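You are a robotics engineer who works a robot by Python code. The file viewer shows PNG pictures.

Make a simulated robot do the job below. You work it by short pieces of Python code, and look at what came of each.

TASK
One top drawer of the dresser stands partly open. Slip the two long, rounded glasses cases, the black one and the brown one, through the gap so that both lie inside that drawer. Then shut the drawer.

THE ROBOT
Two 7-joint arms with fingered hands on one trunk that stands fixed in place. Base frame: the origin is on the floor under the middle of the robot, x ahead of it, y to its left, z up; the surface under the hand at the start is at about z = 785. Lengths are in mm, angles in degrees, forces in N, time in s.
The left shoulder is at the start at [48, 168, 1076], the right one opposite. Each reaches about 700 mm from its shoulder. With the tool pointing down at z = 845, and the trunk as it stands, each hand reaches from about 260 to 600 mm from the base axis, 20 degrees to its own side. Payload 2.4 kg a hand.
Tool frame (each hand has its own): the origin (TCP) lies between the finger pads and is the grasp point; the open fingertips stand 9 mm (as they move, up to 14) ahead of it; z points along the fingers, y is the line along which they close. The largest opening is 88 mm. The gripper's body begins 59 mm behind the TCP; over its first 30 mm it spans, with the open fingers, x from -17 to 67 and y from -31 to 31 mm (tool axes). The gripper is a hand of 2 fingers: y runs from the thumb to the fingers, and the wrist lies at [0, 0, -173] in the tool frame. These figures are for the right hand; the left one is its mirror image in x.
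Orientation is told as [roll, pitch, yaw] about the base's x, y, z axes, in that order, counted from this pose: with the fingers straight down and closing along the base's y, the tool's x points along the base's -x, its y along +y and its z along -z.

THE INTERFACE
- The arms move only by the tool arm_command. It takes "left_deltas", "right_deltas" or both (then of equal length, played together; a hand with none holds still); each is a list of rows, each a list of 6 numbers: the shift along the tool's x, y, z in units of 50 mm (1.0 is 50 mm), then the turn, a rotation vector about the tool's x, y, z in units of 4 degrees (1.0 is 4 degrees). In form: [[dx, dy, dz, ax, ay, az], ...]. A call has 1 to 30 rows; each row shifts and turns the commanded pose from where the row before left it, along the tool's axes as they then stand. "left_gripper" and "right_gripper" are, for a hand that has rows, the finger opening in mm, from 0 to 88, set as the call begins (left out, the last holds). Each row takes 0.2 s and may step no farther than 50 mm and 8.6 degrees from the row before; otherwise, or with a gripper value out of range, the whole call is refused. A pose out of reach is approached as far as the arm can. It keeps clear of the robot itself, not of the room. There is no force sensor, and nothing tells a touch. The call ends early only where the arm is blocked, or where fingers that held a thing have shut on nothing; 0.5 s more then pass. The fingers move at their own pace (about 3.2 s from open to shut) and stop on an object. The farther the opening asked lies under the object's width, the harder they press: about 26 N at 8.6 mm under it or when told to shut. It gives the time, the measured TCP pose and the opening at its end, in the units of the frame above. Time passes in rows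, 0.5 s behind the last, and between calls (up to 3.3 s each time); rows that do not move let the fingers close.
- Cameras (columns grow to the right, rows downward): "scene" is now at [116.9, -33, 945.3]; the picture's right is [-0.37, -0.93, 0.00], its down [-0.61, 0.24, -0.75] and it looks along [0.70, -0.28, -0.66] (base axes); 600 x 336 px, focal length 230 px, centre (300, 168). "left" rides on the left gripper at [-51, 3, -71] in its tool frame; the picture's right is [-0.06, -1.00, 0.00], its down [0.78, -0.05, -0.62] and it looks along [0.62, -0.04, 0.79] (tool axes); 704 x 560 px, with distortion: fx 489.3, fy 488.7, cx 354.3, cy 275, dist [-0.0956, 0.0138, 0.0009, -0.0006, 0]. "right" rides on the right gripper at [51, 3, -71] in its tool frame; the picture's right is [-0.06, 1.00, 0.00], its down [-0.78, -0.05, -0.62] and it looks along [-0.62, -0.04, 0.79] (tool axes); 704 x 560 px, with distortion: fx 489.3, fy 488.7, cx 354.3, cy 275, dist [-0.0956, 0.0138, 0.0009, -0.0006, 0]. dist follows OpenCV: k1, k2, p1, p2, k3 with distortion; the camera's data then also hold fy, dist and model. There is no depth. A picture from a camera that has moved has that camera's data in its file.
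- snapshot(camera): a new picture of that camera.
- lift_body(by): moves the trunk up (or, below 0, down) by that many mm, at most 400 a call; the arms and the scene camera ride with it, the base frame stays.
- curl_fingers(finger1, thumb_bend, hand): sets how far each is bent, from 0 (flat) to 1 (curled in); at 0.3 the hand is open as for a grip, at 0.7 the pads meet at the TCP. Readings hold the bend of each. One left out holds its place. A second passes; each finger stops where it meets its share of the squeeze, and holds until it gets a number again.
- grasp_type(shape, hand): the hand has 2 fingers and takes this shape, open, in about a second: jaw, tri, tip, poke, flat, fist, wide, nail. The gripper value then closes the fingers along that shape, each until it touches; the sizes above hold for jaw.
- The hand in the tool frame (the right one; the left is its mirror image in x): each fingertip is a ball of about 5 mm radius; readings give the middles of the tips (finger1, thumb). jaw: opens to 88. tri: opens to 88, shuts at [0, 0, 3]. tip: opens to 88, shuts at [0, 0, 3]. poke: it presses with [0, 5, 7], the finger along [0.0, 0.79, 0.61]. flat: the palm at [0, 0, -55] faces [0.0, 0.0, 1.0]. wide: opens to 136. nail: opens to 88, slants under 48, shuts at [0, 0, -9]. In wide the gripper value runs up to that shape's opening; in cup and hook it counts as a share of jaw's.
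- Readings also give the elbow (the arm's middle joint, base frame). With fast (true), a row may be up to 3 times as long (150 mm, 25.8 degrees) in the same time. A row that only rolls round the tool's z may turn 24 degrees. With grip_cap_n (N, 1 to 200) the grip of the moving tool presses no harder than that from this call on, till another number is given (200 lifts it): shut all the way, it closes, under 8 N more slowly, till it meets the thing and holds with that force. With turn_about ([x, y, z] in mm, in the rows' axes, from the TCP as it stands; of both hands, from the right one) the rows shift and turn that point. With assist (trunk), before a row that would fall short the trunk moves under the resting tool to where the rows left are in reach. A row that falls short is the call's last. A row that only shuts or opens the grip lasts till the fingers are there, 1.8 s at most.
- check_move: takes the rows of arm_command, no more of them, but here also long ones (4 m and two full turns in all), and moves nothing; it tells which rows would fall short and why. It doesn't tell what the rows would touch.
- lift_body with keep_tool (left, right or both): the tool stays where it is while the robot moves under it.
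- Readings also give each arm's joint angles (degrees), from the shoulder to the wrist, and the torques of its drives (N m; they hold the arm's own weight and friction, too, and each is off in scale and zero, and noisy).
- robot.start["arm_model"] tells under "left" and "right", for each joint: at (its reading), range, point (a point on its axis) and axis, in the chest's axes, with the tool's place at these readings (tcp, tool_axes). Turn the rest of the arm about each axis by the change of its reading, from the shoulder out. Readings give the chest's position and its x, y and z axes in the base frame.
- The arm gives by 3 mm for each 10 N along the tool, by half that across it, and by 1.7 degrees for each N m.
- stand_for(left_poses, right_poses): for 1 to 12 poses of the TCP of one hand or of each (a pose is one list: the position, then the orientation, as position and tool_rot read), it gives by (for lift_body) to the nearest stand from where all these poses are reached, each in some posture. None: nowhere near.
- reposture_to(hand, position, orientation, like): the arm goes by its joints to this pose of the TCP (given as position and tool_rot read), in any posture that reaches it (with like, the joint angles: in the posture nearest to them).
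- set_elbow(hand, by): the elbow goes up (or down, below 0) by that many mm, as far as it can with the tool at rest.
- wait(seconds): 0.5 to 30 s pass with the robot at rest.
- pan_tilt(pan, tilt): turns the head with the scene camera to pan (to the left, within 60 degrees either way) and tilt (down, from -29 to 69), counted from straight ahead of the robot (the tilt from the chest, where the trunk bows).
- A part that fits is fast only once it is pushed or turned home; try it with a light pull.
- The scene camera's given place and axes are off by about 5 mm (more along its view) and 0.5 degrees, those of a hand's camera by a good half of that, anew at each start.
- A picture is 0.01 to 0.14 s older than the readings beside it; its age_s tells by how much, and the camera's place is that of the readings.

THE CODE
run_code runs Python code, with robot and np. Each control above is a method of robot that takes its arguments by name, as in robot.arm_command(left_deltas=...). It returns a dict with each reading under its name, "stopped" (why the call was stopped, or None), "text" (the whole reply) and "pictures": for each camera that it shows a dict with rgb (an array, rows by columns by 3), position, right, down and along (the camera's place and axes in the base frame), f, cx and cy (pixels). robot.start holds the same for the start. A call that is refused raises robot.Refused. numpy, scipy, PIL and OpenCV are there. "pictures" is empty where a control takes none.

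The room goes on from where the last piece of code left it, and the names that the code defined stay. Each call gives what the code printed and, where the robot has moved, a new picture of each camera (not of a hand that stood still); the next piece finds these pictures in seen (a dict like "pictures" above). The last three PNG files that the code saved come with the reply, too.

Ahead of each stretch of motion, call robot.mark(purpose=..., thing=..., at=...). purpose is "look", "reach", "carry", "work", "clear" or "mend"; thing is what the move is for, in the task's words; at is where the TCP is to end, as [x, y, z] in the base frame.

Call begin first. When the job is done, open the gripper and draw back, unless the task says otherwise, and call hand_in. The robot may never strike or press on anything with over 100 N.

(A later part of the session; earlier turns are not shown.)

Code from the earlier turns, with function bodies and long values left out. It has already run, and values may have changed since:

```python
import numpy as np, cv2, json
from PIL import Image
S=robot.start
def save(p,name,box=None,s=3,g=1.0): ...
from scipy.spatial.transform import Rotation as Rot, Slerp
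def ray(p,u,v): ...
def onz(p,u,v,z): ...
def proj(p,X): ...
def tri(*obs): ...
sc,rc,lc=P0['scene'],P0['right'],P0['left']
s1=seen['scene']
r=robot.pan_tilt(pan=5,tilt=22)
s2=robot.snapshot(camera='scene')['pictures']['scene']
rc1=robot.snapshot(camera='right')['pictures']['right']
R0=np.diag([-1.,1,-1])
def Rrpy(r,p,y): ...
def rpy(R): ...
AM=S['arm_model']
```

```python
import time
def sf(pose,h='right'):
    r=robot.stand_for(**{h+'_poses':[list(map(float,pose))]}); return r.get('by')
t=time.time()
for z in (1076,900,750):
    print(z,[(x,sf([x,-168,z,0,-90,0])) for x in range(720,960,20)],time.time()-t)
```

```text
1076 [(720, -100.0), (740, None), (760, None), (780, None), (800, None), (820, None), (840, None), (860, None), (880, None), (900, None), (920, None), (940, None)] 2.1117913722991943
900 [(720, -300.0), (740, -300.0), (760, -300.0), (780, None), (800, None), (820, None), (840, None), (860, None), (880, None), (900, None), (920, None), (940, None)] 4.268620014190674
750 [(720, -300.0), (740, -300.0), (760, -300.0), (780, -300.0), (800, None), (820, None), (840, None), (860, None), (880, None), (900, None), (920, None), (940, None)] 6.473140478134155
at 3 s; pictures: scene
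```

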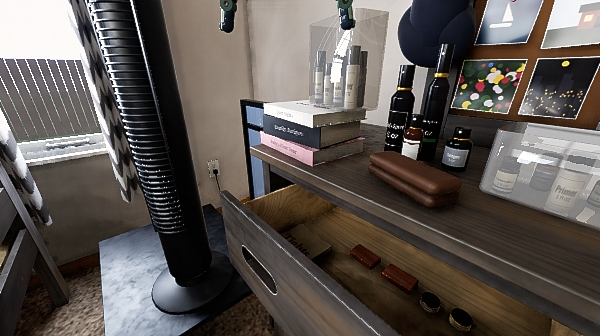

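```python
def maxx(z,ok):
    lo,hi=600,860
    for i in range(7):
        m=(lo+hi)/2
        if ok(sf([m,-168,z,0,-90,0])): lo=m
        else: hi=m
    return lo,sf([lo,-168,z,0,-90,0])
print(maxx(1076,lambda b:b==0))
print(maxx(976,lambda b:b is not None and b>=-100))
print(maxx(876,lambda b:b is not None and b>=-200))
print(maxx(776,lambda b:b is not None and b>=-310))
print(maxx(1276,lambda b:b is not None))
def fk(h,q,cp,cR):
    m=AM[h]; P=np.array(m['point']);A=np.array(m['axis']);R=np.eye(3);t=np.zeros(3);pts=[]
    for i in range(7):
        pts.append(R@P[i]+t)
        a=A[i]/np.linalg.norm(A[i]);th=np.radians(q[i]-m['at'][i])
        K=np.array([[0,-a[2],a[1]],[a[2],0,-a[0]],[-a[1],a[0],0]])
        Ri=np.eye(3)+np.sin(th)*K+(1-np.cos(th))*K@K
        t=t+R@(P[i]-Ri@P[i]);R=R@Ri
    tcp=R@np.array(m['tcp'])+t;Rt=R@np.array(m['tool_axes']).T
    return cR@tcp+cp,cR@Rt,np.array(pts)@cR.T+cp
cp=np.array(S['chest position']);cR=np.array(S['chest axes']).T
p,R,pts=fk('right',S['right_joint angles'],cp,cR);print(p,rpy(R),pts)
print(np.array(AM['right']['tool_axes']), cR.T@R0)
```

```text
(642.65625, 0.0)
(658.90625, -100.0)
(681.25, -200.0)
(782.8125, -300.0)
(695.46875, 200.0)
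[ 302.73 -269.65 1004.45] [ 0.01 -0.18  0.06] [[  46.54 -103.8  1076.05]
 [  46.56 -167.9  1076.08]
 [  66.81 -246.2  1069.38]
 [ 137.86 -423.73 1066.39]
 [ 203.4  -387.4  1105.48]
 [ 302.12 -269.63 1177.51]
 [ 302.33 -269.64 1122.54]]
[[-0.99 -0.   -0.12]
 [-0.    1.   -0.  ]
 [ 0.12 -0.   -0.99]] [[-0.99  0.    0.11]
 [ 0.    1.   -0.  ]
 [-0.11 -0.   -0.99]]
at 3 s; pictures: scene
```

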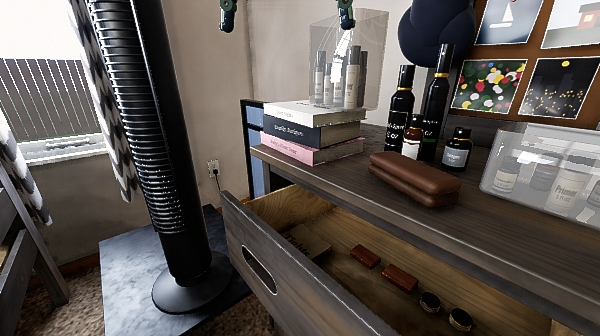

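```python
a=onz(rc,835/2,0,785);b=onz(rc,1210/2,412/2,785);print('heading right cam',np.degrees(np.arctan2(*(b-a)[1::-1])))
a=onz(sc,245/3,203/3,785);b=onz(sc,1790/3,510/3,785);print('heading sc',np.degrees(np.arctan2(*(a-b)[1::-1])))
a=onz(s1,0,548/3,785);b=onz(s1,1790/3,368/3,785);print('heading s1',np.degrees(np.arctan2(*(a-b)[1::-1])))
a=onz(lc,838/2,0,715);b=onz(lc,1174/2,466/2,715);print('heading lc',np.degrees(np.arctan2(*(a-b)[1::-1])))
TH=45.0
U=np.array([np.cos(np.radians(TH)),np.sin(np.radians(TH)),0]);N=np.array([U[1],-U[0],0]);Z=np.array([0,0,1.])
def D(p): p=np.array(p);return np.array([p@U,p@N,p@Z]).T
def B(u,n,z): return u*U+n*N+z*Z
print('cams',D(sc['position']),D(rc['position']),D(lc['position']))
for nm,p,uv,z in [('top edge',rc,(835/2,0),785),('top edge',rc,(605,206),785),('top edge lc',lc,(1385/2,0),785),('top edge lc low',lc,(1362/2,0),760),
 ('front inner top rc',rc,(1288/2,0),715),('front inner top rc',rc,(1407/2,165/2),715),('front outer rc',rc,(1368/2,0),715),
 ('front outer lc',lc,(838/2,0),715),('front inner lc',lc,(905/2,0),715),('front inner lc',lc,(1206/2,447/2),715),
 ('floor corner lc',lc,(1092/2,230/2),550),('floor side lc',lc,(1370/2,42/2),550),('side top lc',lc,(1168/2,362/2),700),('side top lc',lc,(1407/2,205/2),700),
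 ('tights rc',rc,(1322/2,314/2),562),('tights rc',rc,(1205/2,402/2),562),('tights rc',rc,(1407/2,440/2),562),('tights rc dark',rc,(1300/2,297/2),550),('floor front rc',rc,(1130/2,0),550),('floor front rc',rc,(1407/2,385/2),550),
 ('block1',sc,(745/3,492/3),550),('block1',sc,(808/3,512/3),550),('block2',sc,(838/3,518/3),550),('block2',sc,(905/3,535/3),550),('jar',sc,(950/3,558/3),550),('jar',sc,(1012/3,572/3),550),
 ('tights',sc,(686/3,486/3),562),('tights',sc,(636/3,535/3),562),('tights',sc,(580/3,450/3),562),
 ('closed drawer top',s1,(884/3,552/3),715),('closed drawer top',s1,(1780/3,447/3),715),('open drawer top',s1,(864/3,815/3),715),('open drawer top',s1,(0,962/3),715)]:
    print(nm,D(onz(p,*uv,z)))
save(rc1,'a.png',box=(400,0,704,260),s=5,g=0.55)
save(lc,'b.png',box=(400,0,704,260),s=5,g=0.55)
```

```text
heading right cam 44.657725974691395
heading sc 45.65395390130351
heading s1 46.095299829043114
heading lc 45.3906106801473
cams [ 59.33 106.   945.3 ] [  -7.99  370.45 1074.7 ] [ 316.22  258.94 1082.9 ]
top edge [ 44.33 378.22 785.  ]
top edge [233.28 379.35 785.  ]
top edge lc [162.36 379.47 785.  ]
top edge lc low [154.06 383.6  760.  ]
front inner top rc [169.25 272.92 715.  ]
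front inner top rc [254.08 269.49 715.  ]
front outer rc [189.67 252.39 715.  ]
front outer lc [248.19 257.42 715.  ]
front inner lc [233.35 274.82 715.  ]
front inner lc [ -5.79 275.17 715.  ]
floor corner lc [ 30.59 294.46 550.  ]
floor side lc [ 26.11 460.36 550.  ]
side top lc [ 34.89 281.57 700.  ]
side top lc [ 35.64 393.2  700.  ]
tights rc [410.96 303.9  562.  ]
tights rc [410.34 384.57 562.  ]
tights rc [536.14 306.4  562.  ]
tights rc dark [400.57 306.45 550.  ]
floor front rc [192.79 284.95 550.  ]
floor front rc [508.33 286.51 550.  ]
block1 [371.51 480.83 550.  ]
block1 [307.27 479.74 550.  ]
block2 [280.17 483.18 550.  ]
block2 [219.79 486.65 550.  ]
jar [176.46 476.57 550.  ]
jar [126.73 481.53 550.  ]
tights [413.47 455.92 562.  ]
tights [412.62 389.29 562.  ]
tights [535.26 459.87 562.  ]
closed drawer top [-34.19 406.57 715.  ]
closed drawer top [-655.86  413.66  715.  ]
open drawer top [ -3.28 257.25 715.  ]
open drawer top [266.13 255.62 715.  ]
at 3 s; pictures: a.png, b.png
```

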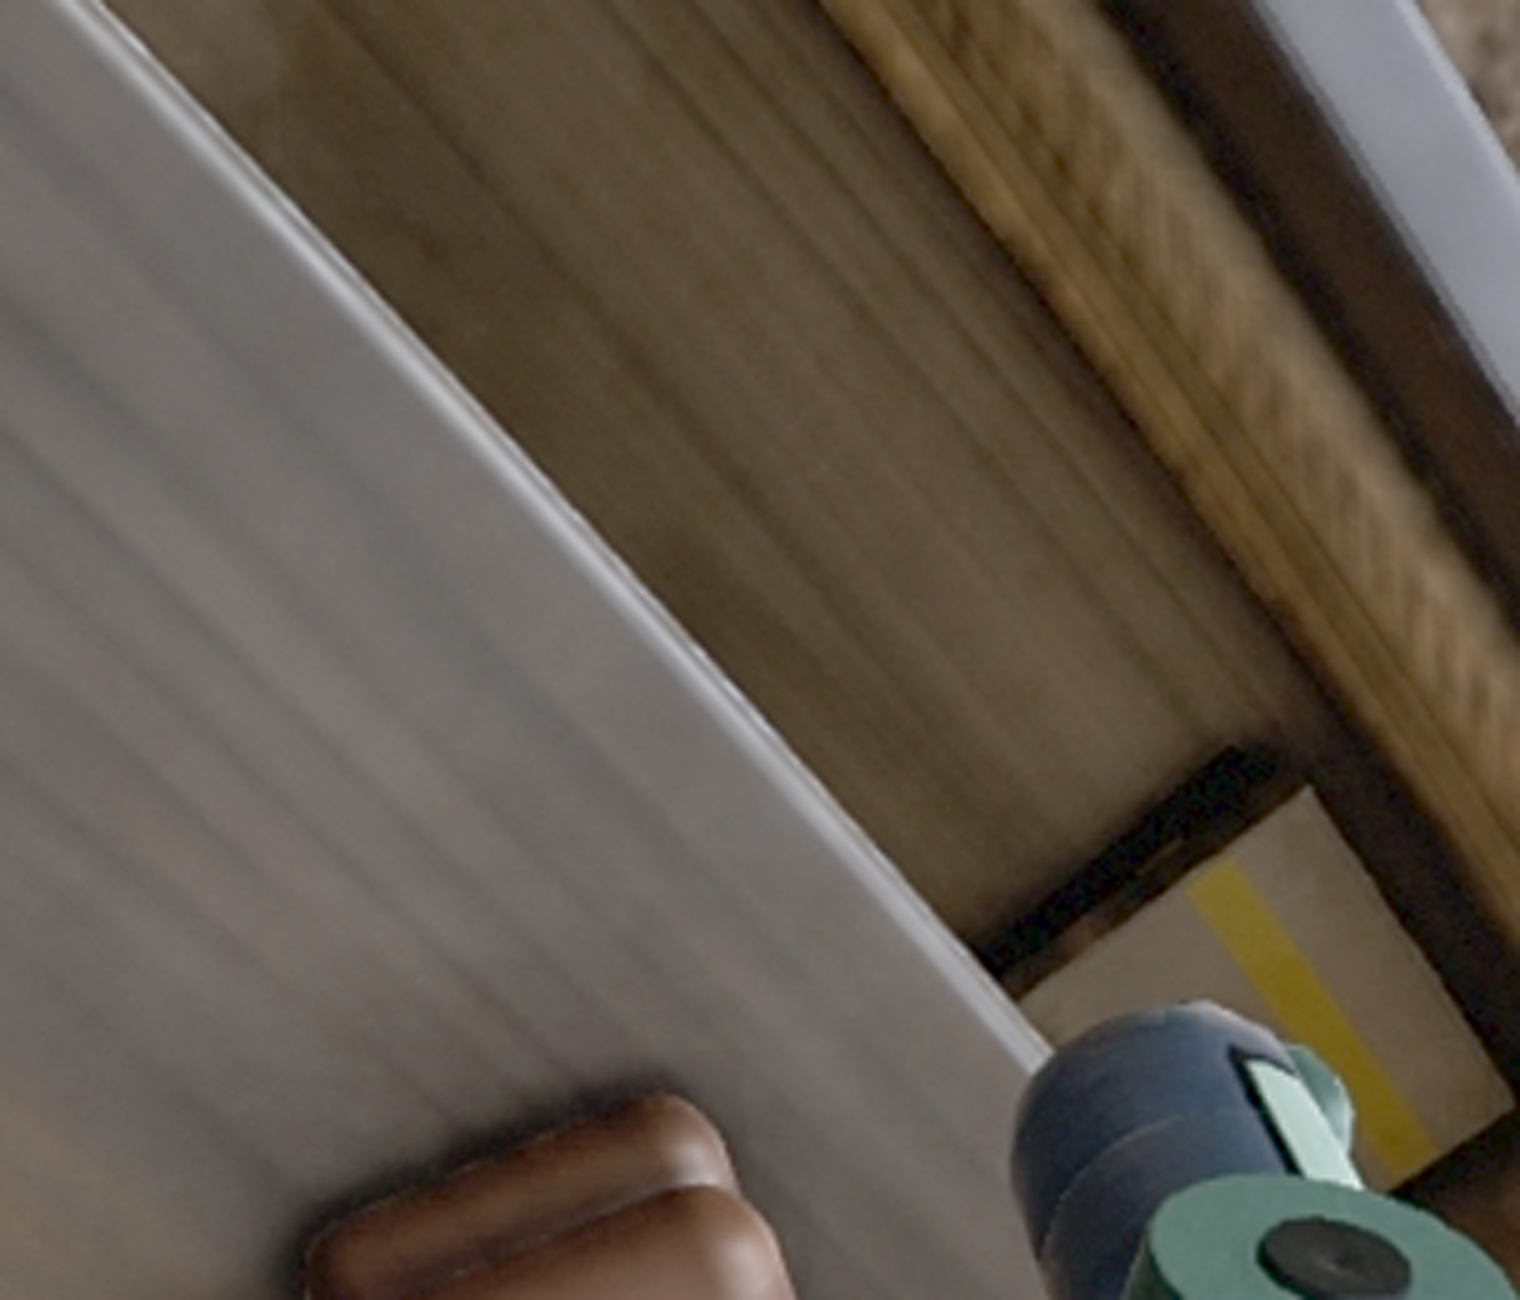

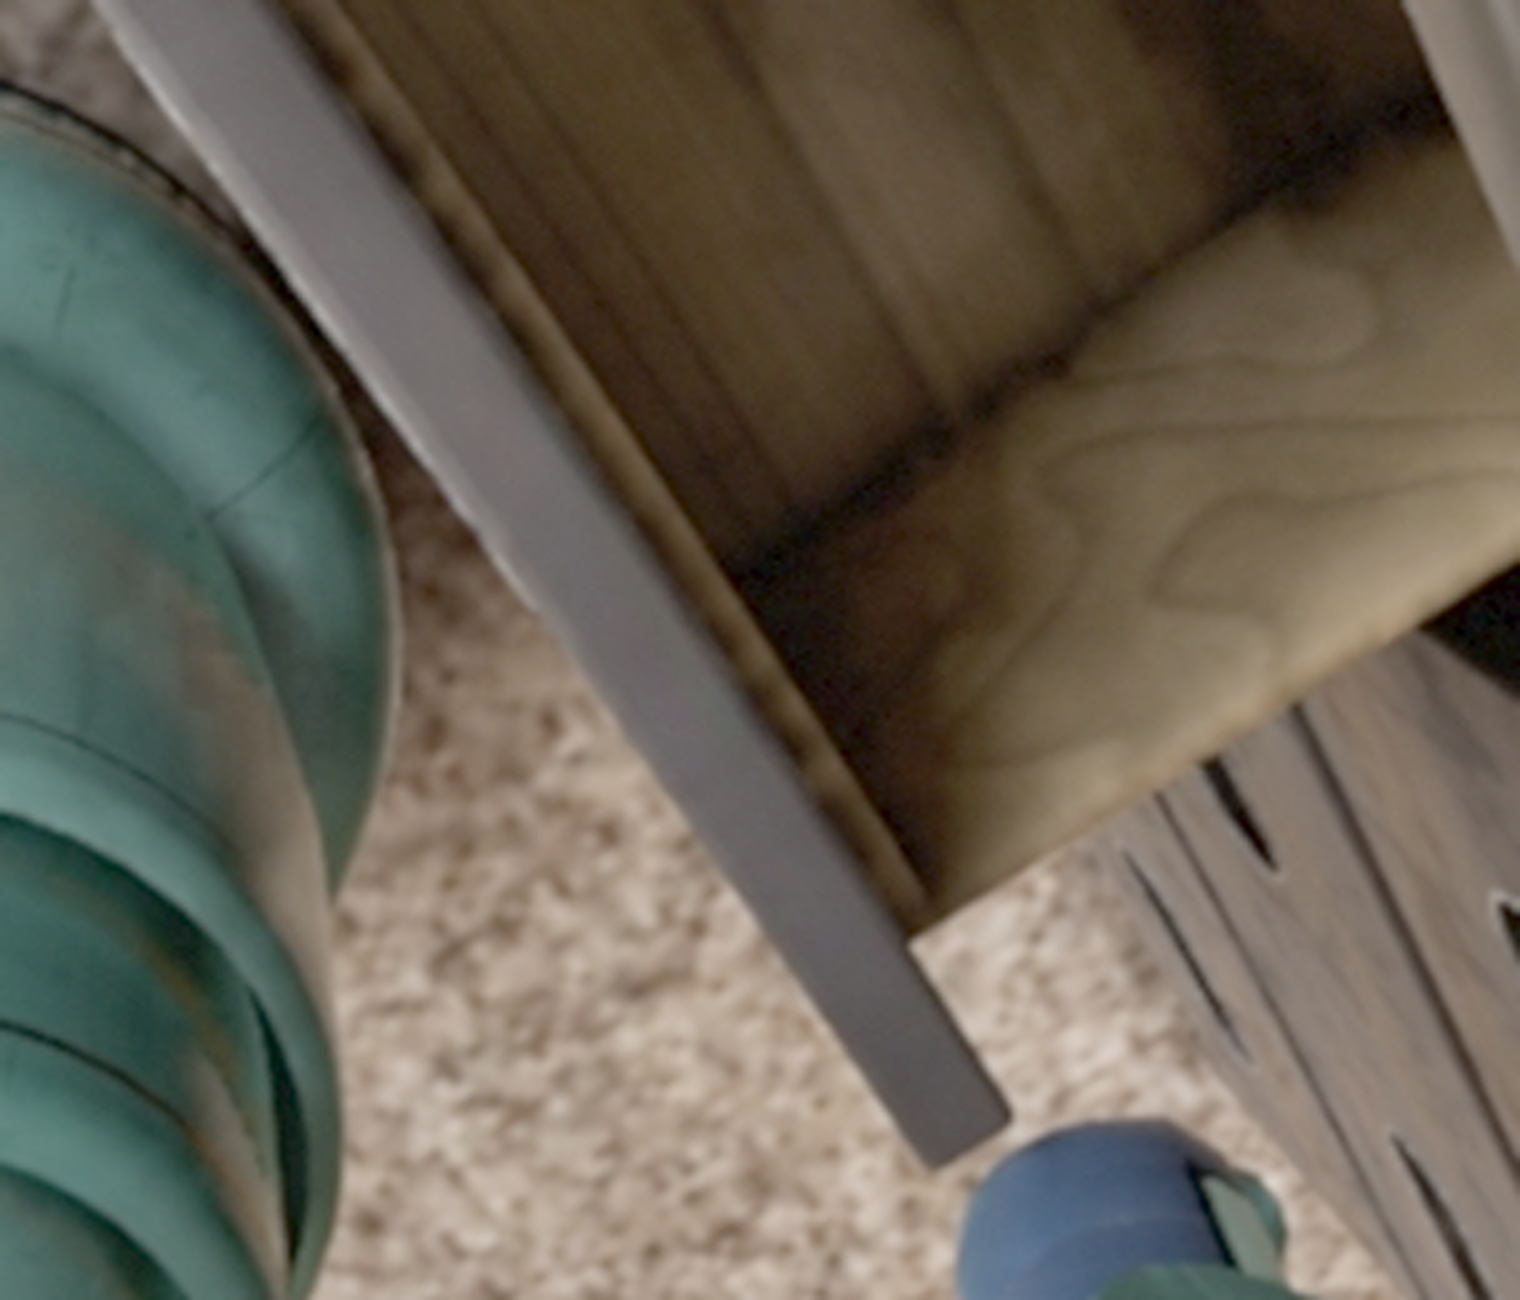

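```python
from scipy.optimize import least_squares
sph=np.array([[np.cos(a)*np.cos(b),np.sin(a)*np.cos(b),np.sin(b)] for a in np.radians(np.arange(0,360,20)) for b in np.radians(np.arange(-90,91,22.5))])
def rbox(x,y,hd,L,W,H,z0,r=10):
    c=np.array([[sx*(L/2-r),sy*(W/2-r),z] for sx in(-1,1) for sy in(-1,1) for z in(r,H-r)])
    Rz=Rot.from_euler('z',hd,degrees=True).as_matrix()
    return ((c[:,None]+r*sph[None]).reshape(-1,3))@Rz.T+[x,y,z0]
def hull(p,X): return cv2.convexHull(proj(p,X).astype(np.float32))
def sdist(p,X,pts):
    from scipy.spatial import ConvexHull
    E=ConvexHull(proj(p,X)).equations
    return (np.array(pts)@E[:,:2].T+E[:,2]).max(1)
def px(l,s,o=(0,0)): return (np.array(l,float)+0.5)/s-0.5+np.array(o)
obsB=[(rc,px([(1065,438),(1088,460),(1112,505),(1150,625),(1189,745),(1180,768),(1125,787),(1066,799),(1046,786),(995,680),(938,560),(922,510),(935,490),(1000,463)],2),1),
(sc,px([(706,165),(715,148),(770,136),(800,141),(870,160),(945,181),(957,198),(957,245),(945,261),(890,282),(870,280),(790,248),(722,220),(711,205)],3),1),
(s1,px([(22,365),(35,348),(130,318),(250,322),(390,330),(412,348),(431,395),(420,415),(350,455),(325,458),(200,445),(75,431),(55,412)],3),1),
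(s2,px([(1109,475),(1120,460),(1175,453),(1280,490),(1370,524),(1386,548),(1375,595),(1300,623),(1280,618),(1200,570),(1115,520),(1105,500)],3),1)]
def res(v):
    out=[]
    for p,pts,w in obsB:
        q=dict(p)
        if 'dist' not in p: q['position']=p['position']+v[7]*p['right']+v[8]*p['down']+v[9]*p['along']
        out+=list(w*sdist(q,rbox(*v[:7]),pts))
    return np.array(out+[v[7]/5,v[8]/5,v[9]/7,(v[6]-785)/4])
f=least_squares(res,[510,-145,24,160,62,45,785,0,0,0]);print(f.x,np.abs(f.fun).mean());BR=f.x
print('fan base',tri((s2,577/3,850/3),(sc,242/3,745/3)))
print('fan edge',[D(onz(s2,u/3,v/3,z)) for u,v,z in [(577,850,350),(577,850,300)]])
print('book corner',D(onz(s2,940/3,498/3,787)),D(onz(s2,1090/3,457/3,787)))
```

```text
[ 520.61 -145.46   24.87  157.93   60.53   42.86  781.84   -1.34    6.39    8.97] 0.7294142295793683
fan base (array([569.3 , 341.64, 447.28]), [0.2, 0.2])
fan edge [array([744.68, 174.64, 350.  ]), array([796.29, 181.56, 300.  ])]
book corner [444.95 417.56 787.  ] [431.53 583.86 787.  ]
at 3 s; pictures: none, as the robot has not moved
```

```python
from scipy.interpolate import CubicSpline, PchipInterpolator
last=r
def meas(h,r=None):
    r=r or last
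    return np.array(r[h+'_position'],float),Rrpy(*r[h+'_tool_rot'])
CMD={'left':meas('left'),'right':meas('right')}
def path(start,wps,v=36,w=6.5,n=None,smooth=0.12,ease=True):
    """dense smooth path through the waypoints, resampled into rows"""
    P=[start[0]]+[np.array(p,float) for p,_ in wps];Rs=Rot.from_matrix([start[1]]+[R for _,R in wps])
    c=[0]
    for i in range(1,len(P)): c.append(c[-1]+max(np.linalg.norm(P[i]-P[i-1])/v,np.degrees((Rs[i]*Rs[i-1].inv()).magnitude())/w,1e-3))
    c=np.array(c);T=c[-1]
    X=np.hstack([P,(Rs*Rs[0].inv()).as_rotvec()])
    M=401;s=np.linspace(0,T,M);Y=np.stack([np.interp(s,c,X[:,k]) for k in range(6)],1)
    k=int(smooth*M)
    if k>1 and len(P)>2:
        Yp=np.vstack([2*Y[0]-Y[k:0:-1],Y,2*Y[-1]-Y[-2:-k-2:-1]]);ker=np.hanning(2*k+1);ker/=ker.sum()
        Y=np.stack([np.convolve(Yp[:,j],ker,'valid') for j in range(6)],1)
    n=n or int(np.ceil(T))+(2 if ease else 0)
    wt=np.minimum(1,np.minimum(np.arange(1,n+1),np.arange(n,0,-1))/3.) if ease else np.ones(n)
    ss=np.cumsum(wt)/wt.sum()*T
    Q=np.stack([np.interp(ss,s,Y[:,j]) for j in range(6)],1)
    return [(q[:3],(Rot.from_rotvec(q[3:])*Rs[0]).as_matrix()) for q in Q]
def rows(start,poses):
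    p,R=start;out=[]
    for p2,R2 in poses:
        out.append([float(x) for x in np.r_[R.T@(p2-p)/50,np.degrees(Rot.from_matrix(R.T@R2).as_rotvec())/4]]);p,R=p2,R2
    return out
def show(r,hs=('right',)):
    print('clock',r['clock'],'stopped',r['stopped'],'chest',r['chest position'])
    for h in hs:
        print(h,r[h+'_position'],'D',D(r[h+'_position']),r[h+'_tool_rot'],'w',r[h+'_gripper_width'],'err',np.array(r[h+'_position'])-CMD[h][0])
        print('  q',r[h+'_joint angles'],'elbow D',D(r[h+'_elbow']),'tq',r[h+'_joint torques'],'tips',r[h+'_fingertips'])
def go(right=None,left=None,**kw):
    global last
    hs=[]
    for h,ps in(('right',right),('left',left)):
        if ps: kw[h+'_deltas']=rows(CMD[h],ps);hs.append(h)
    r=robot.arm_command(**kw);last=r
    for h,ps in(('right',right),('left',left)):
        if ps: CMD[h]=ps[-1]
    show(r,hs)
    if r['stopped']: print(r['text'])
    return r
def chk(h,ps): 
    r=robot.check_move(**{h+'_deltas':rows(CMD[h],ps)});print(r['text']);return r
Rb=Rrpy(0,0,25)
ps=path(CMD['right'],[([495,-156,915],Rb),([517,-146,868],Rb)])
print(len(ps))
Rp=Rot.from_rotvec(np.radians(-8)*U).as_matrix()@Rrpy(0,0,45)
print('place tool z',D(Rp[:,2]),rpy(Rp))
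c=chk('right',ps+[(np.array([517,-146,803.]),Rb),(np.array([517,-146,840.]),Rb),(B(140,325,830),Rp),(B(140,346,570),Rp)])
print({k:v for k,v in c.items() if k!='text'})
```

```text
11
place tool z [-0.    0.14 -0.99] [-8.  0. 45.]
every row is in reach
right fingertips at the last pose, as now bent (base frame): [[309.0, -112.0, 560.0], [378.0, -180.0, 575.0]]
{'stopped': None, 'every row is in reach': '', 'right fingertips at the last pose, as now bent (base frame)': [[309.0, -112.0, 560.0], [378.0, -180.0, 575.0]], 'pictures': {}}
at 3 s; pictures: scene
```

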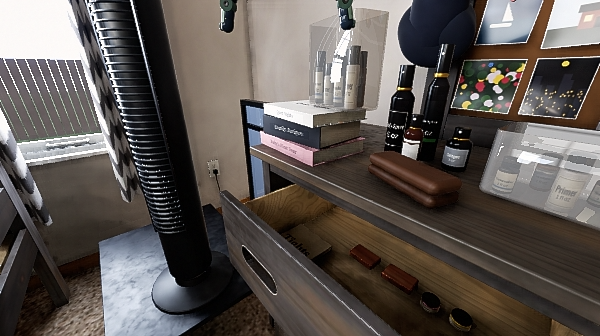

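```python
robot.mark(purpose='reach',thing='brown glasses case',at=[517,-146,803])
r=go(right=ps,right_gripper=84)
P3=r['pictures'];print(P3.keys())
def over(p,name,Xs,s=2,g=0.6,box=None):
    im=(255*(p['rgb']/255.0)**g).astype(np.uint8);im=cv2.resize(im,None,fx=s,fy=s,interpolation=cv2.INTER_CUBIC)
    for X in Xs:
        cv2.polylines(im,[((hull(p,X)+0.5)*s).astype(np.int32)],True,(255,255,0),1)
    if box: im=im[box[1]*s:box[3]*s,box[0]*s:box[2]*s]
    Image.fromarray(im).save(name)
def snap(c): return robot.snapshot(camera=c)['pictures'][c]
r3=snap('right');s3=snap('scene')
over(r3,'a.png',[rbox(*BR[:7])]);over(s3,'b.png',[rbox(*BR[:7])],s=3)
```

```text
clock 6.4 stopped None chest [31.2, 0.1, 1077.4]
right [516.6, -145.2, 869.7] D [262.62 467.96 869.7 ] [0.0, 0.1, 25.0] w 83.4 err [-0.4  0.8  1.7]
  q [87.0, 28.6, -79.4, 66.4, -100.1, 92.1, 101.9] elbow D [  15.34  401.   1039.5 ] tq [10.55, 0.32, 2.66, 1.02, 0.0, 0.02, -0.04] tips [[-0.6, 45.9, 3.4], [-0.2, -47.9, 3.2]]
dict_keys([])
at 6 s; pictures: scene, right, a.png, b.png
```

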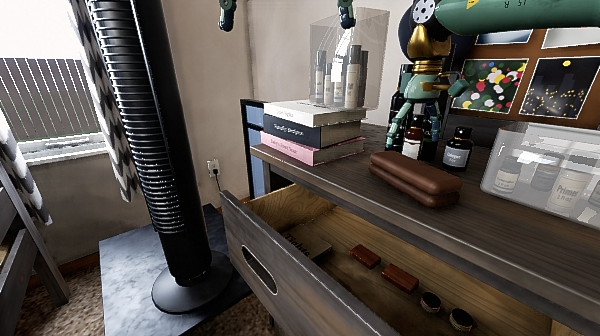

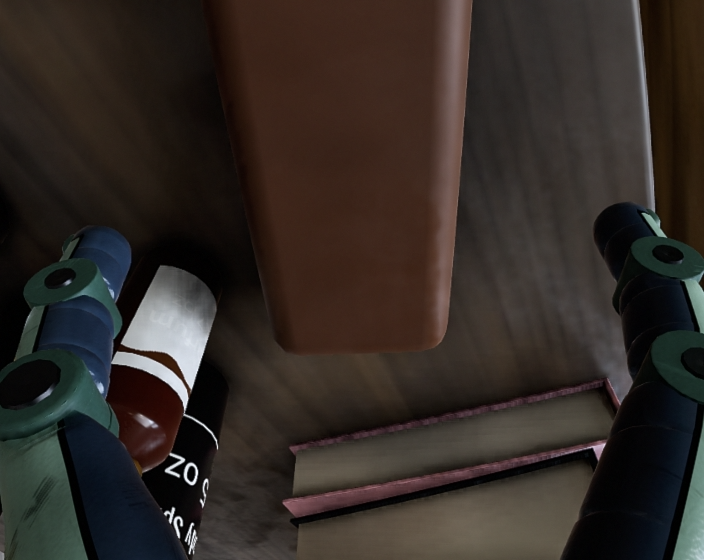

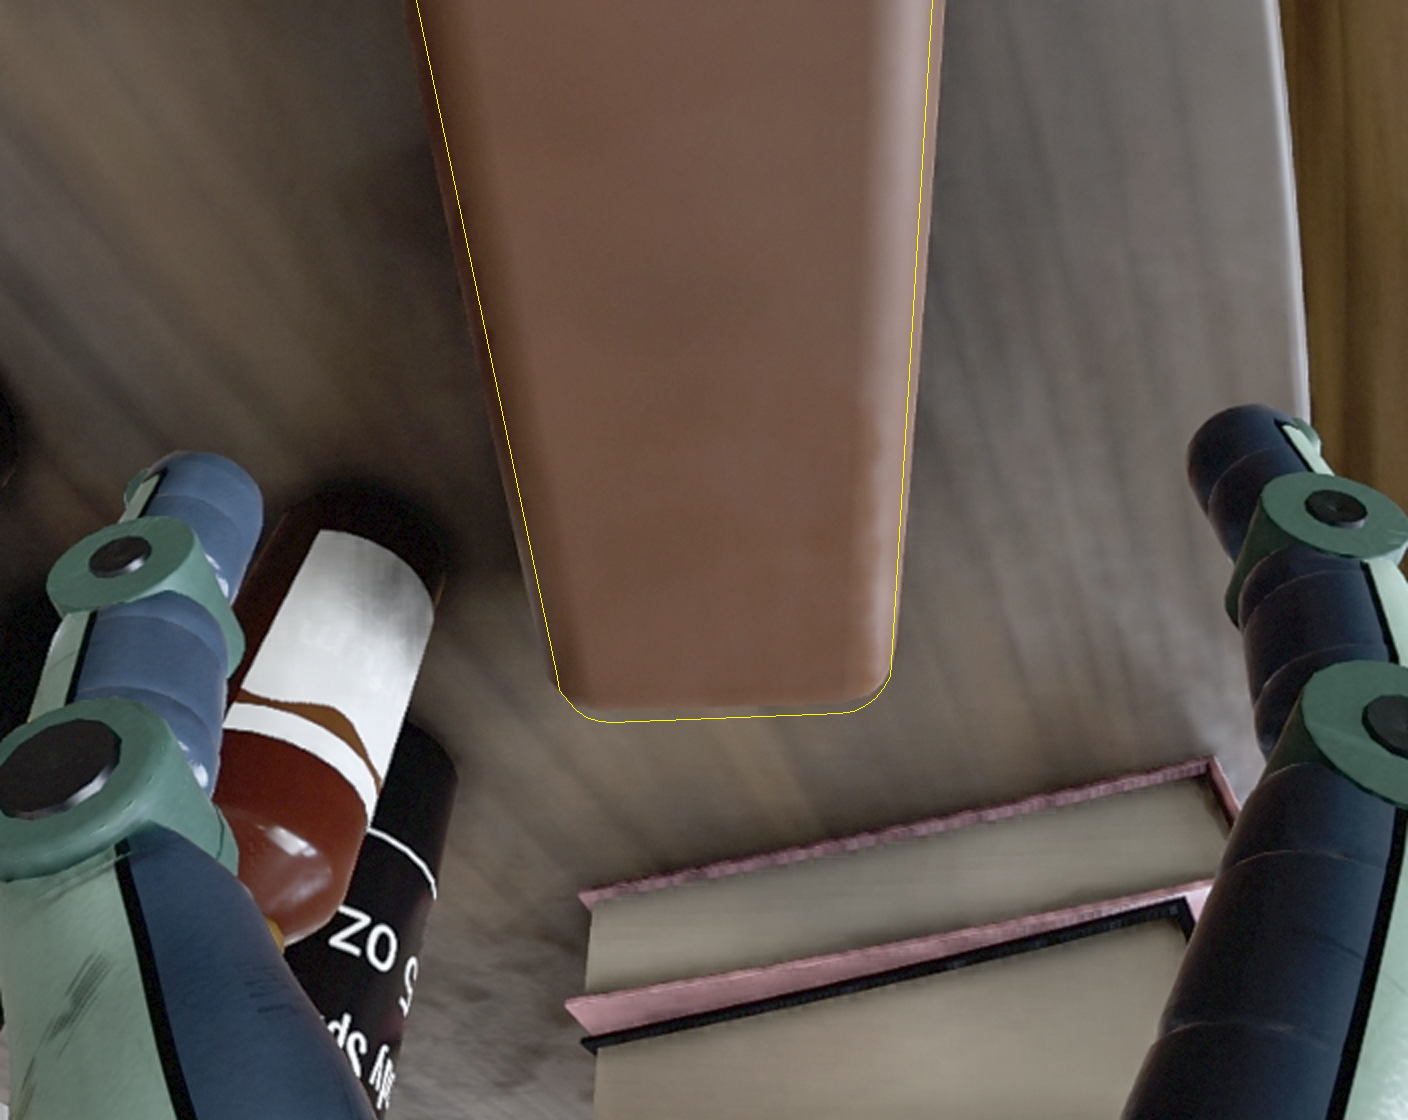

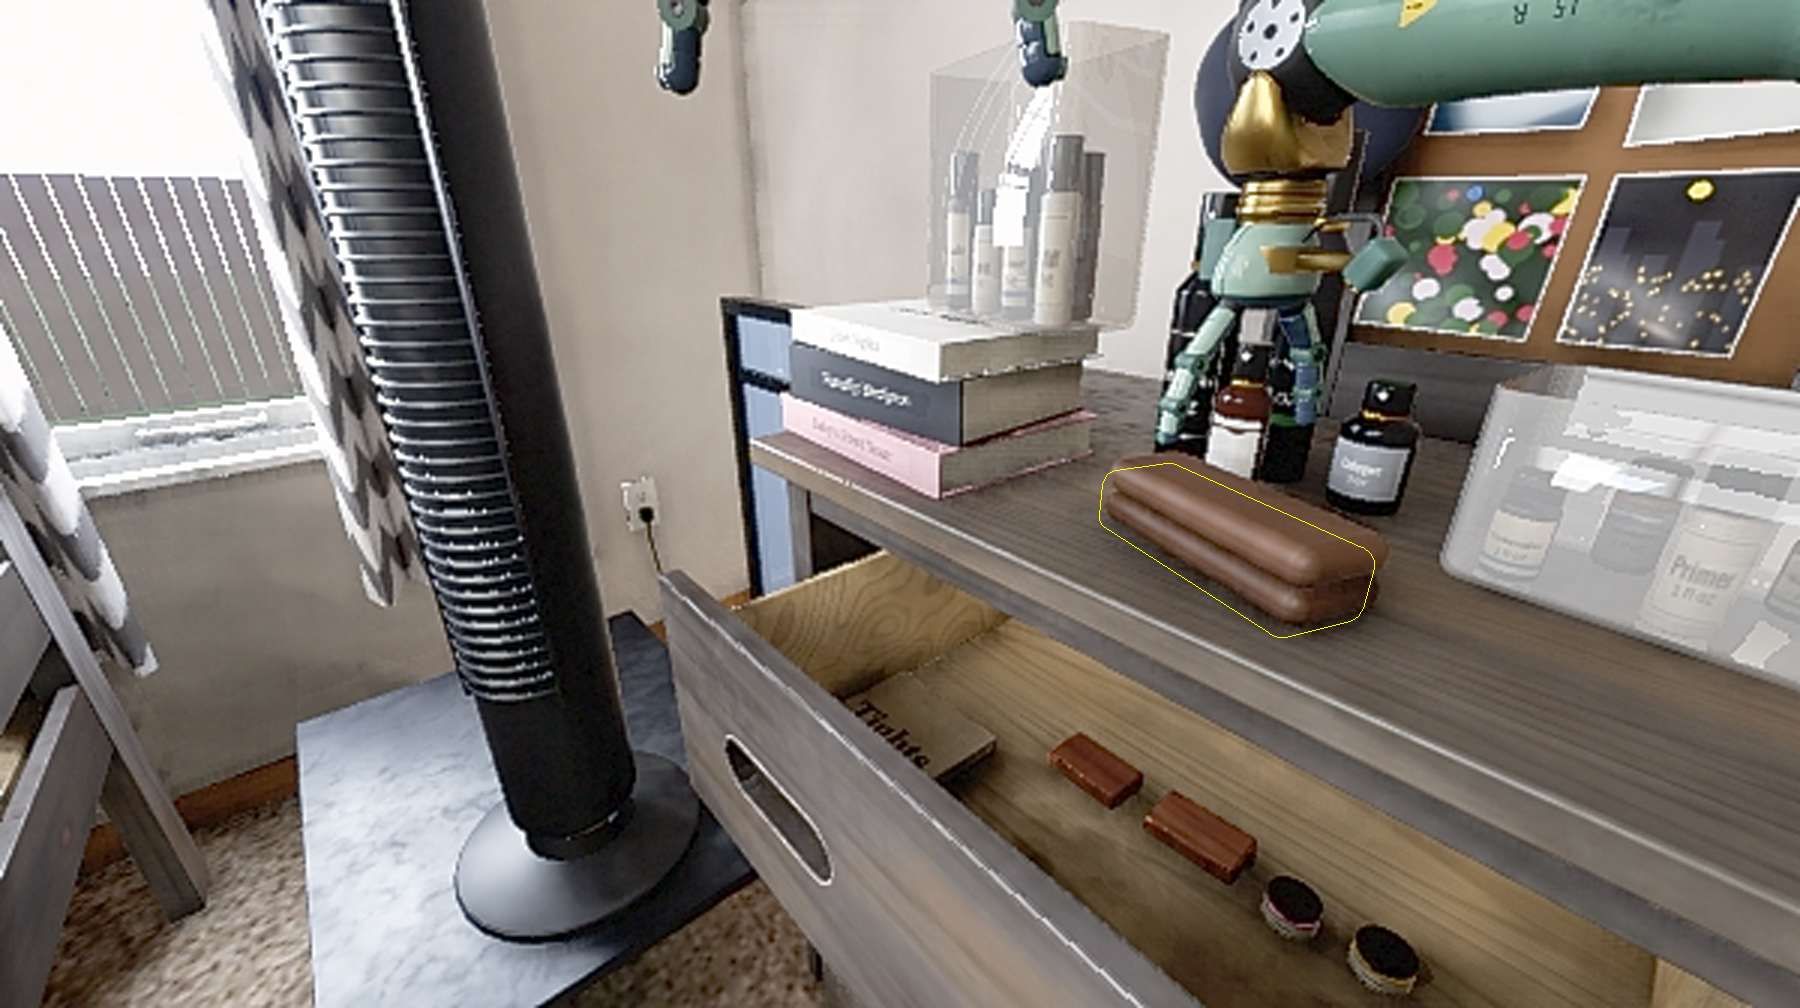

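```python
def corr(p,v):
    q=dict(p);A=np.stack([p['right'],p['down'],p['along']],1)
    q['position']=p['position']+A@v[:3];A2=A@Rot.from_rotvec(np.radians(v[3:6])).as_matrix()
    q['right'],q['down'],q['along']=A2.T
    if len(v)>6: q['f']=p['f']*(1+v[6]/100)
    return q
obsB2=obsB+[(r3,px([(404,10),(470,300),(530,590),(552,690),(590,707),(720,706),(860,702),(890,680),(912,440),(944,20)],2),0.5)]
pR,RR=meas('right');pL,RL=meas('left')
tipsR=[pR+RR@np.array(t) for t in last['right_fingertips']];tipsL=[pL+RL@np.array(t) for t in last['left_fingertips']]
print('tips in scene',(proj(s3,tipsR+tipsL)+.5)*3,'tips in hand',(proj(r3,tipsR)+.5)*2)
PTS={'cornerO':[(sc,1255/3,787/3),(s1,865/3,815/3),(lc,1174/2,466/2)],
'cornerI':[(sc,1257/3,745/3),(s1,860/3,772/3),(lc,1206/2,447/2)],
'tights':[(s1,187/3,768/3),(s2,996/3,738/3),(sc,686/3,486/3)],
'jar2':[(s1,651/3,657/3),(s2,1381/3,950/3),(sc,1014/3,541/3)],
'jar1':[(s1,577/3,674/3),(s2,1292/3,898/3),(sc,951/3,530/3)],
'book1':[(s3,940/3,498/3),(sc,524/3,233/3),(r3,1214/2,758/2)],
'book2':[(s3,1093/3,455/3),(r3,578/2,892/2),(rc,1063/2,875/2)],
'book3':[(s3,1097/3,415/3),(sc,697/3,112/3),(r3,564/2,1002/2),(rc,1080/2,930/2)],
'binrim':[(s1,432/3,152/3),(rc,766/2,826/2)],
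}
def cc(p,v):
    if 'dist' not in p: return corr(p,v[7:14])
    if p is lc: return corr(p,v[20:26])
    return corr(p,v[14:20])
def res(v):
    out=[]
    for p,pts,w in obsB2: out+=list(w*sdist(cc(p,v),rbox(*v[:7]),pts))
    for k,o in PTS.items():
        oo=[(cc(p,v),a-.4,b-.4) for p,a,b in o];X,_=tri(*oo)
        for p,a,b in oo: out+=list((proj(p,X)[0]-[a,b])*0.7)
    out+=list((proj(cc(s3,v),tipsL+tipsR[:1])-px([(682,78),(1042,67),(1167,441)],3)).ravel()*0.6)
    return np.r_[out,v[7:14]/[4,4,7,.4,.4,.4,1],v[14:20]/[2,2,3,.25,.25,.25],v[20:26]/[2,2,3,.25,.25,.25]]
f=least_squares(res,np.r_[BR[:7],np.zeros(19)],loss='soft_l1',diff_step=None);V=f.x;print(V,np.abs(f.fun).mean())
for k,o in PTS.items():
    X,e=tri(*[(cc(p,V),a-.4,b-.4) for p,a,b in o]);print(k,D(X),e)
print('edge',[D(onz(cc(r3,V),a/2,b/2,783)) for a,b in[(1280,5),(1310,410)]],[D(onz(cc(rc,V),a,b,783)) for a,b in[(420,0),(610,209)]])
save(s3,'a.png',box=(370,0,500,170),s=7,g=0.6)
```

```text
tips in scene [[1169.06  444.84]
 [1302.59  428.12]
 [ 699.4   101.43]
 [1044.76   97.24]] tips in hand [[1205.36  475.34]
 [ 212.61  523.79]]
[ 514.31 -148.19   25.06  153.9    59.77   42.82  787.86    1.25    2.35    6.58   -0.17    0.15    0.53   -0.14    0.07    0.24    0.93   -0.03    0.06   -0.22   -0.32
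    0.21    0.36   -0.03   -0.05    0.01] 0.3529281395566389
cornerO [ -4.82 257.81 714.82] [0.3, 0.6, 0.3]
cornerI [ -4.93 274.18 715.4 ] [0.2, 0.2, 0.2]
tights [424.8  472.84 543.78] [0.5, 0.4, 0.8]
jar2 [134.87 522.43 536.88] [1.1, 2.4, 1.5]
jar1 [186.42 510.69 542.17] [0.5, 1.0, 0.6]
book1 [432.86 407.22 788.95] [0.2, 0.1, 0.4]
book2 [424.43 577.85 786.  ] [0.0, 0.3, 0.4]
book3 [421.3  575.89 821.08] [1.7, 1.1, 1.2, 0.7]
binrim [170.89 545.47 893.28] [0.3, 0.3]
edge [array([268.09, 378.13, 783.  ]), array([343.08, 378.55, 783.  ])] [array([ 45.91, 378.09, 783.  ]), array([239.51, 378.25, 783.  ])]
at 6 s; pictures: a.png
```

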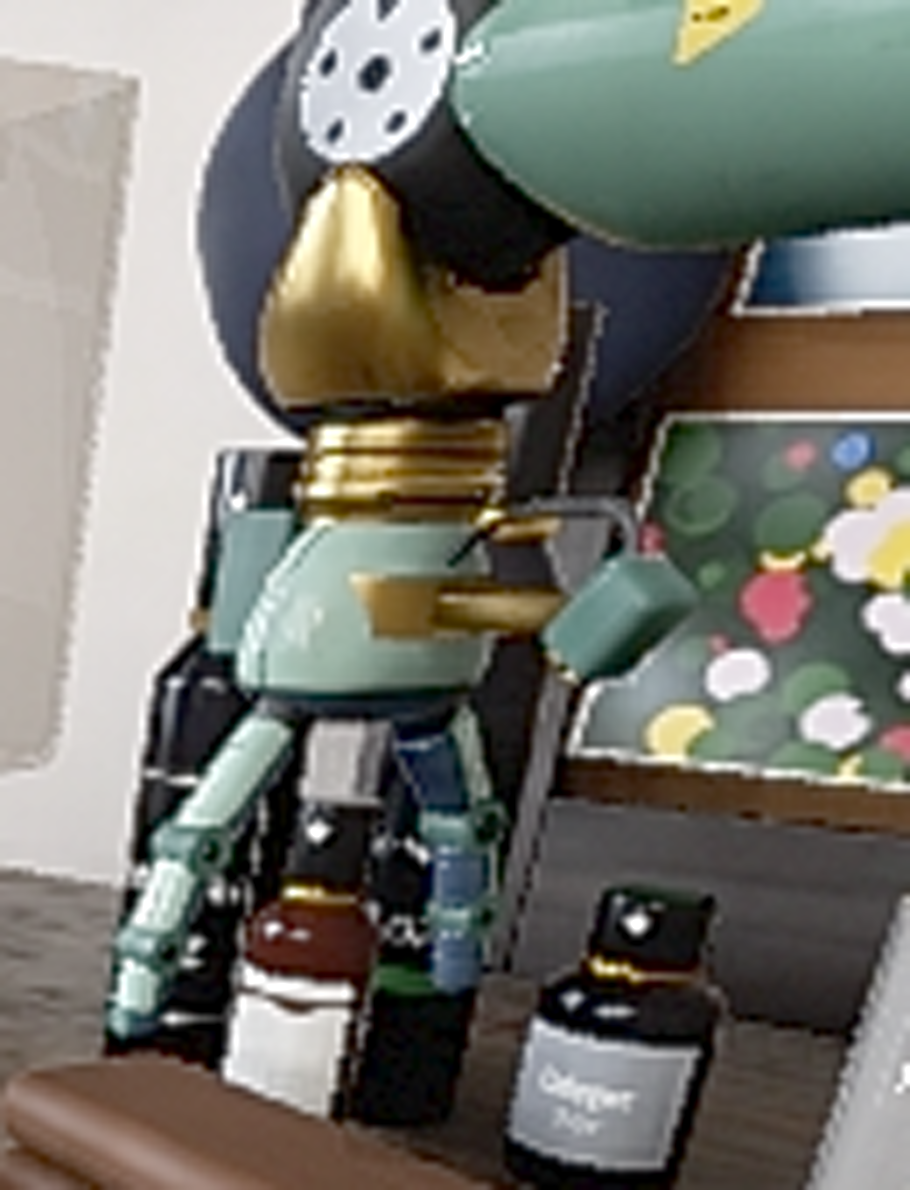

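```python
robot.mark(purpose='reach',thing='brown glasses case',at=[516,-147.5,803])
r=go(right=path(CMD['right'],[([516,-147.5,803],Rb)],v=28))
r=go(right=[CMD['right']]*2,right_gripper=50)
r4=snap('right');s4=snap('scene')
save(s4,'a.png',box=(340,60,500,230),s=6,g=0.6)
```

```text
clock 7.6 stopped None chest [31.2, 0.1, 1077.4]
right [513.6, -146.8, 804.4] D [259.37 466.97 804.4 ] [0.0, 0.1, 25.0] w 83.4 err [-2.4  0.7  1.4]
  q [80.3, 27.1, -81.5, 62.6, -103.2, 84.4, 100.0] elbow D [  18.81  394.42 1008.2 ] tq [10.09, 0.72, 2.35, 1.16, -0.09, -0.06, -0.02] tips [[-0.6, 45.9, 3.4], [-0.2, -47.9, 3.2]]
clock 9.3 stopped None chest [31.2, 0.1, 1077.4]
right [513.7, -146.9, 804.9] D [259.37 467.11 804.9 ] [0.0, 0.1, 25.0] w 52.5 err [-2.3  0.6  1.9]
  q [80.4, 27.1, -81.5, 62.6, -103.2, 84.4, 100.0] elbow D [  17.68  394.42 1010.9 ] tq [9.97, 0.34, 2.37, 0.95, -0.02, -0.01, -0.07] tips [[0.7, 31.9, 3.5], [0.0, -33.5, 3.5]]
at 9 s; pictures: scene, right, a.png
```

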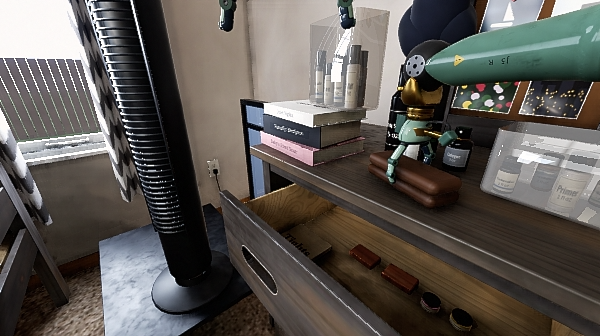

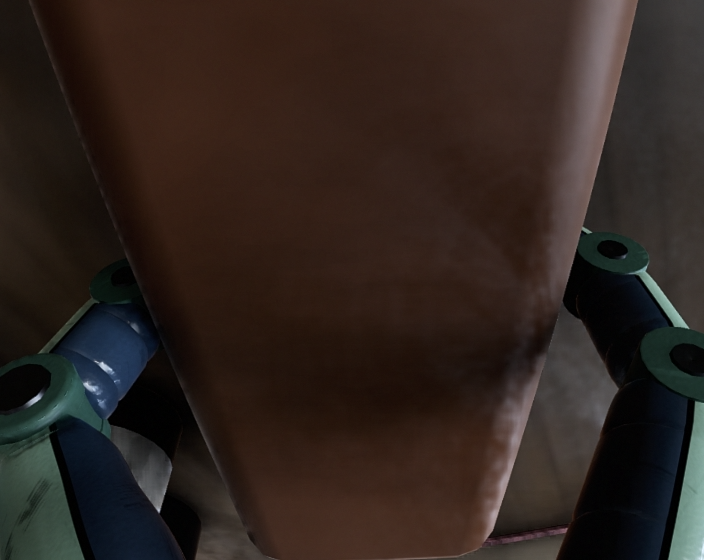

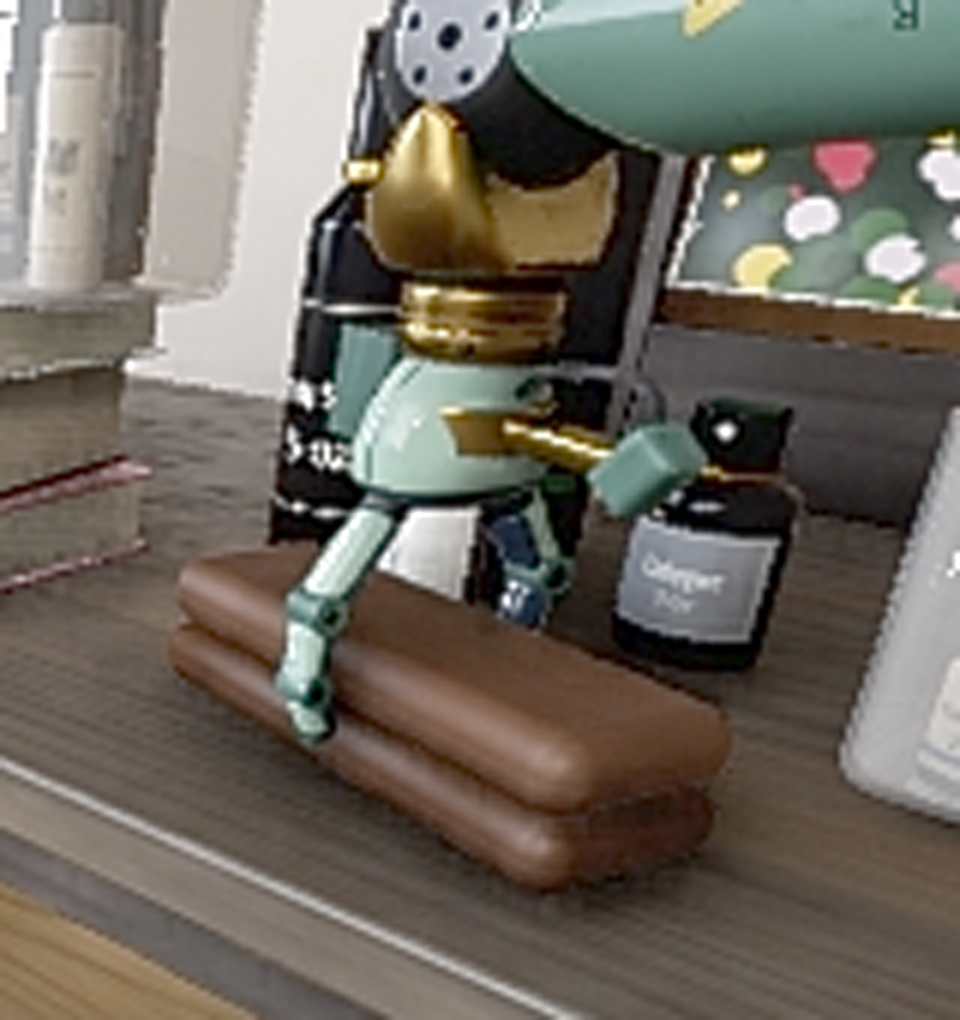

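```python
def onplane(p,u,v,nrm,d0):
    o,d=ray(p,u,v);return o+d*(d0-o@nrm)/(d@nrm)
pR,RR=meas('right')
for nm,uv,x in [('k1 cap',(690,358),9),('k1 inner edge',(640,350),8),('kth cap',(20,388),9),('kth inner',(75,390),8),('d1 cap',(612,249),7.5),('d1 outer',(648,258),7),('dth cap',(122,277),7.5),('dth outer',(90,290),7)]:
    print(nm,RR.T@(onplane(r4,*uv,RR[:,0],pR@RR[:,0]+x)-pR))
C=lambda p:cc(p,V)
def pn(p,u,v,n,s=3): return D(onplane(C(p),(u+.5)/s-.5,(v+.5)/s-.5,N,n))
def pu(p,u,v,uu,s=3): return D(onplane(C(p),(u+.5)/s-.5,(v+.5)/s-.5,U,uu))
def pz(p,u,v,z,s=3): return D(onz(C(p),(u+.5)/s-.5,(v+.5)/s-.5,z))
print('top hi',pn(s1,300,522,379),pn(sc,900,338,379),pn(s2,1500,750,379))
print('top lo',pn(s1,300,570,378),pn(sc,900,378,378),pn(s2,1500,810,378))
print('rail lo',pn(s1,300,600,402),pn(sc,900,408,402),pn(s2,1500,860,402))
print('front bottom',pn(sc,1125,973,257),pn(sc,345,622,257),'front TL',pn(sc,168,406,257),pn(s2,662,575,257))
print('side wall top right: front',pn(sc,1137,695,300),pn(sc,1195,718,290),'s1',pn(s1,806,778,290),pn(s1,828,775,290))
for z in (660,675,690,700): print(z,'sc',pz(sc,1137,695,z),pz(sc,1178,478,z),'s1',pz(s1,806,778,z),pz(s1,786,543,z),'lc',pz(lc,1168,362,z,2),'rc board',pz(rc,2000+1100,0,z,5),'left wall',pz(sc,320,428,z),pz(s2,740,610,z))
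for z in (525,540,555): print(z,'lc',pz(lc,2000+750,578,z,5),pz(lc,2000+1420,110,z,5),'rc front',pz(rc,2000+815,0,z,5),'left floor',pz(sc,690,365,z),pz(sc,590,445,z),pz(s2,1005,618,z),'tights',pz(rc,2000+1310,788,z+12,5),pz(sc,686,486,z+12),pz(s2,996,738,z+12))
save(sc,'a.png',box=(340,130,470,290),s=8,g=0.55)
save(s1,'b.png',box=(220,130,340,290),s=8,g=0.55)
```

```text
k1 cap [  9.    35.85 -36.6 ]
k1 inner edge [  8.    31.63 -34.14]
kth cap [  9.   -37.97 -37.  ]
kth inner [  8.   -31.8  -36.58]
d1 cap [  7.5   36.71 -14.35]
d1 outer [  7.    41.38 -16.21]
dth cap [  7.5  -34.52 -15.23]
dth outer [  7.   -38.88 -17.3 ]
top hi [202.53 379.   785.42] [175.12 379.   785.03] [112.59 379.   795.92]
top lo [212.43 378.   762.78] [174.83 378.   764.26] [106.63 378.   773.16]
rail lo [239.31 402.   728.46] [185.27 402.   729.79] [101.5  402.   734.64]
front bottom [ -4.46 257.   511.09] [598.51 257.   514.49] front TL [592.08 257.   716.67] [585.11 257.   719.8 ]
side wall top right: front [ 33.79 300.   686.84] [ 12.42 290.   697.7 ] s1 [ 16.09 290.   693.73] [  7.08 290.   693.3 ]
660 sc [ 31.05 320.25 660.  ] [ 31.6 493.4 660. ] s1 [ 17.3  312.55 660.  ] [ 18.09 490.76 660.  ] lc [  5.96 282.86 660.  ] rc board [181.33 272.58 660.  ] left wall [595.67 318.9  660.  ] [591.97 321.36 660.  ]
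675 sc [ 32.58 308.93 675.  ] [ 33.1  472.78 675.  ] s1 [ 16.76 302.52 675.  ] [ 17.51 471.47 675.  ] lc [ 16.97 281.99 675.  ] rc board [174.5  276.15 675.  ] left wall [566.87 307.65 675.  ] [568.34 310.33 675.  ]
690 sc [ 34.11 297.62 690.  ] [ 34.6  452.16 690.  ] s1 [ 16.22 292.49 690.  ] [ 16.93 452.19 690.  ] lc [ 27.97 281.13 690.  ] rc board [167.66 279.71 690.  ] left wall [538.06 296.41 690.  ] [544.72 299.3  690.  ]
700 sc [ 35.13 290.07 700.  ] [ 35.6  438.42 700.  ] s1 [ 15.86 285.81 700.  ] [ 16.54 439.33 700.  ] lc [ 35.31 280.55 700.  ] rc board [163.1  282.09 700.  ] left wall [518.86 288.92 700.  ] [528.97 291.95 700.  ]
525 lc [ 14.19 298.25 525.  ] [ 12.86 467.09 525.  ] rc front [199.65 283.1  525.  ] left floor [573.84 676.99 525.  ] [571.57 505.57 525.  ] [574.43 654.93 525.  ] tights [431.18 300.07 537.  ] [431.25 478.22 537.  ] [429.32 479.06 537.  ]
540 lc [ 22.31 297.18 540.  ] [ 21.01 461.48 540.  ] rc front [193.99 285.5  540.  ] left floor [555.21 656.44 540.  ] [553.02 491.23 540.  ] [558.54 636.03 540.  ] tights [418.93 302.05 552.  ] [417.39 464.47 552.  ] [418.   465.71 552.  ]
555 lc [ 30.43 296.11 555.  ] [ 29.17 455.87 555.  ] rc front [188.34 287.9  555.  ] left floor [536.59 635.9  555.  ] [534.48 476.89 555.  ] [542.65 617.12 555.  ] tights [406.68 304.03 567.  ] [403.52 450.72 567.  ] [406.68 452.35 567.  ]
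at 9 s; pictures: a.png, b.png
```

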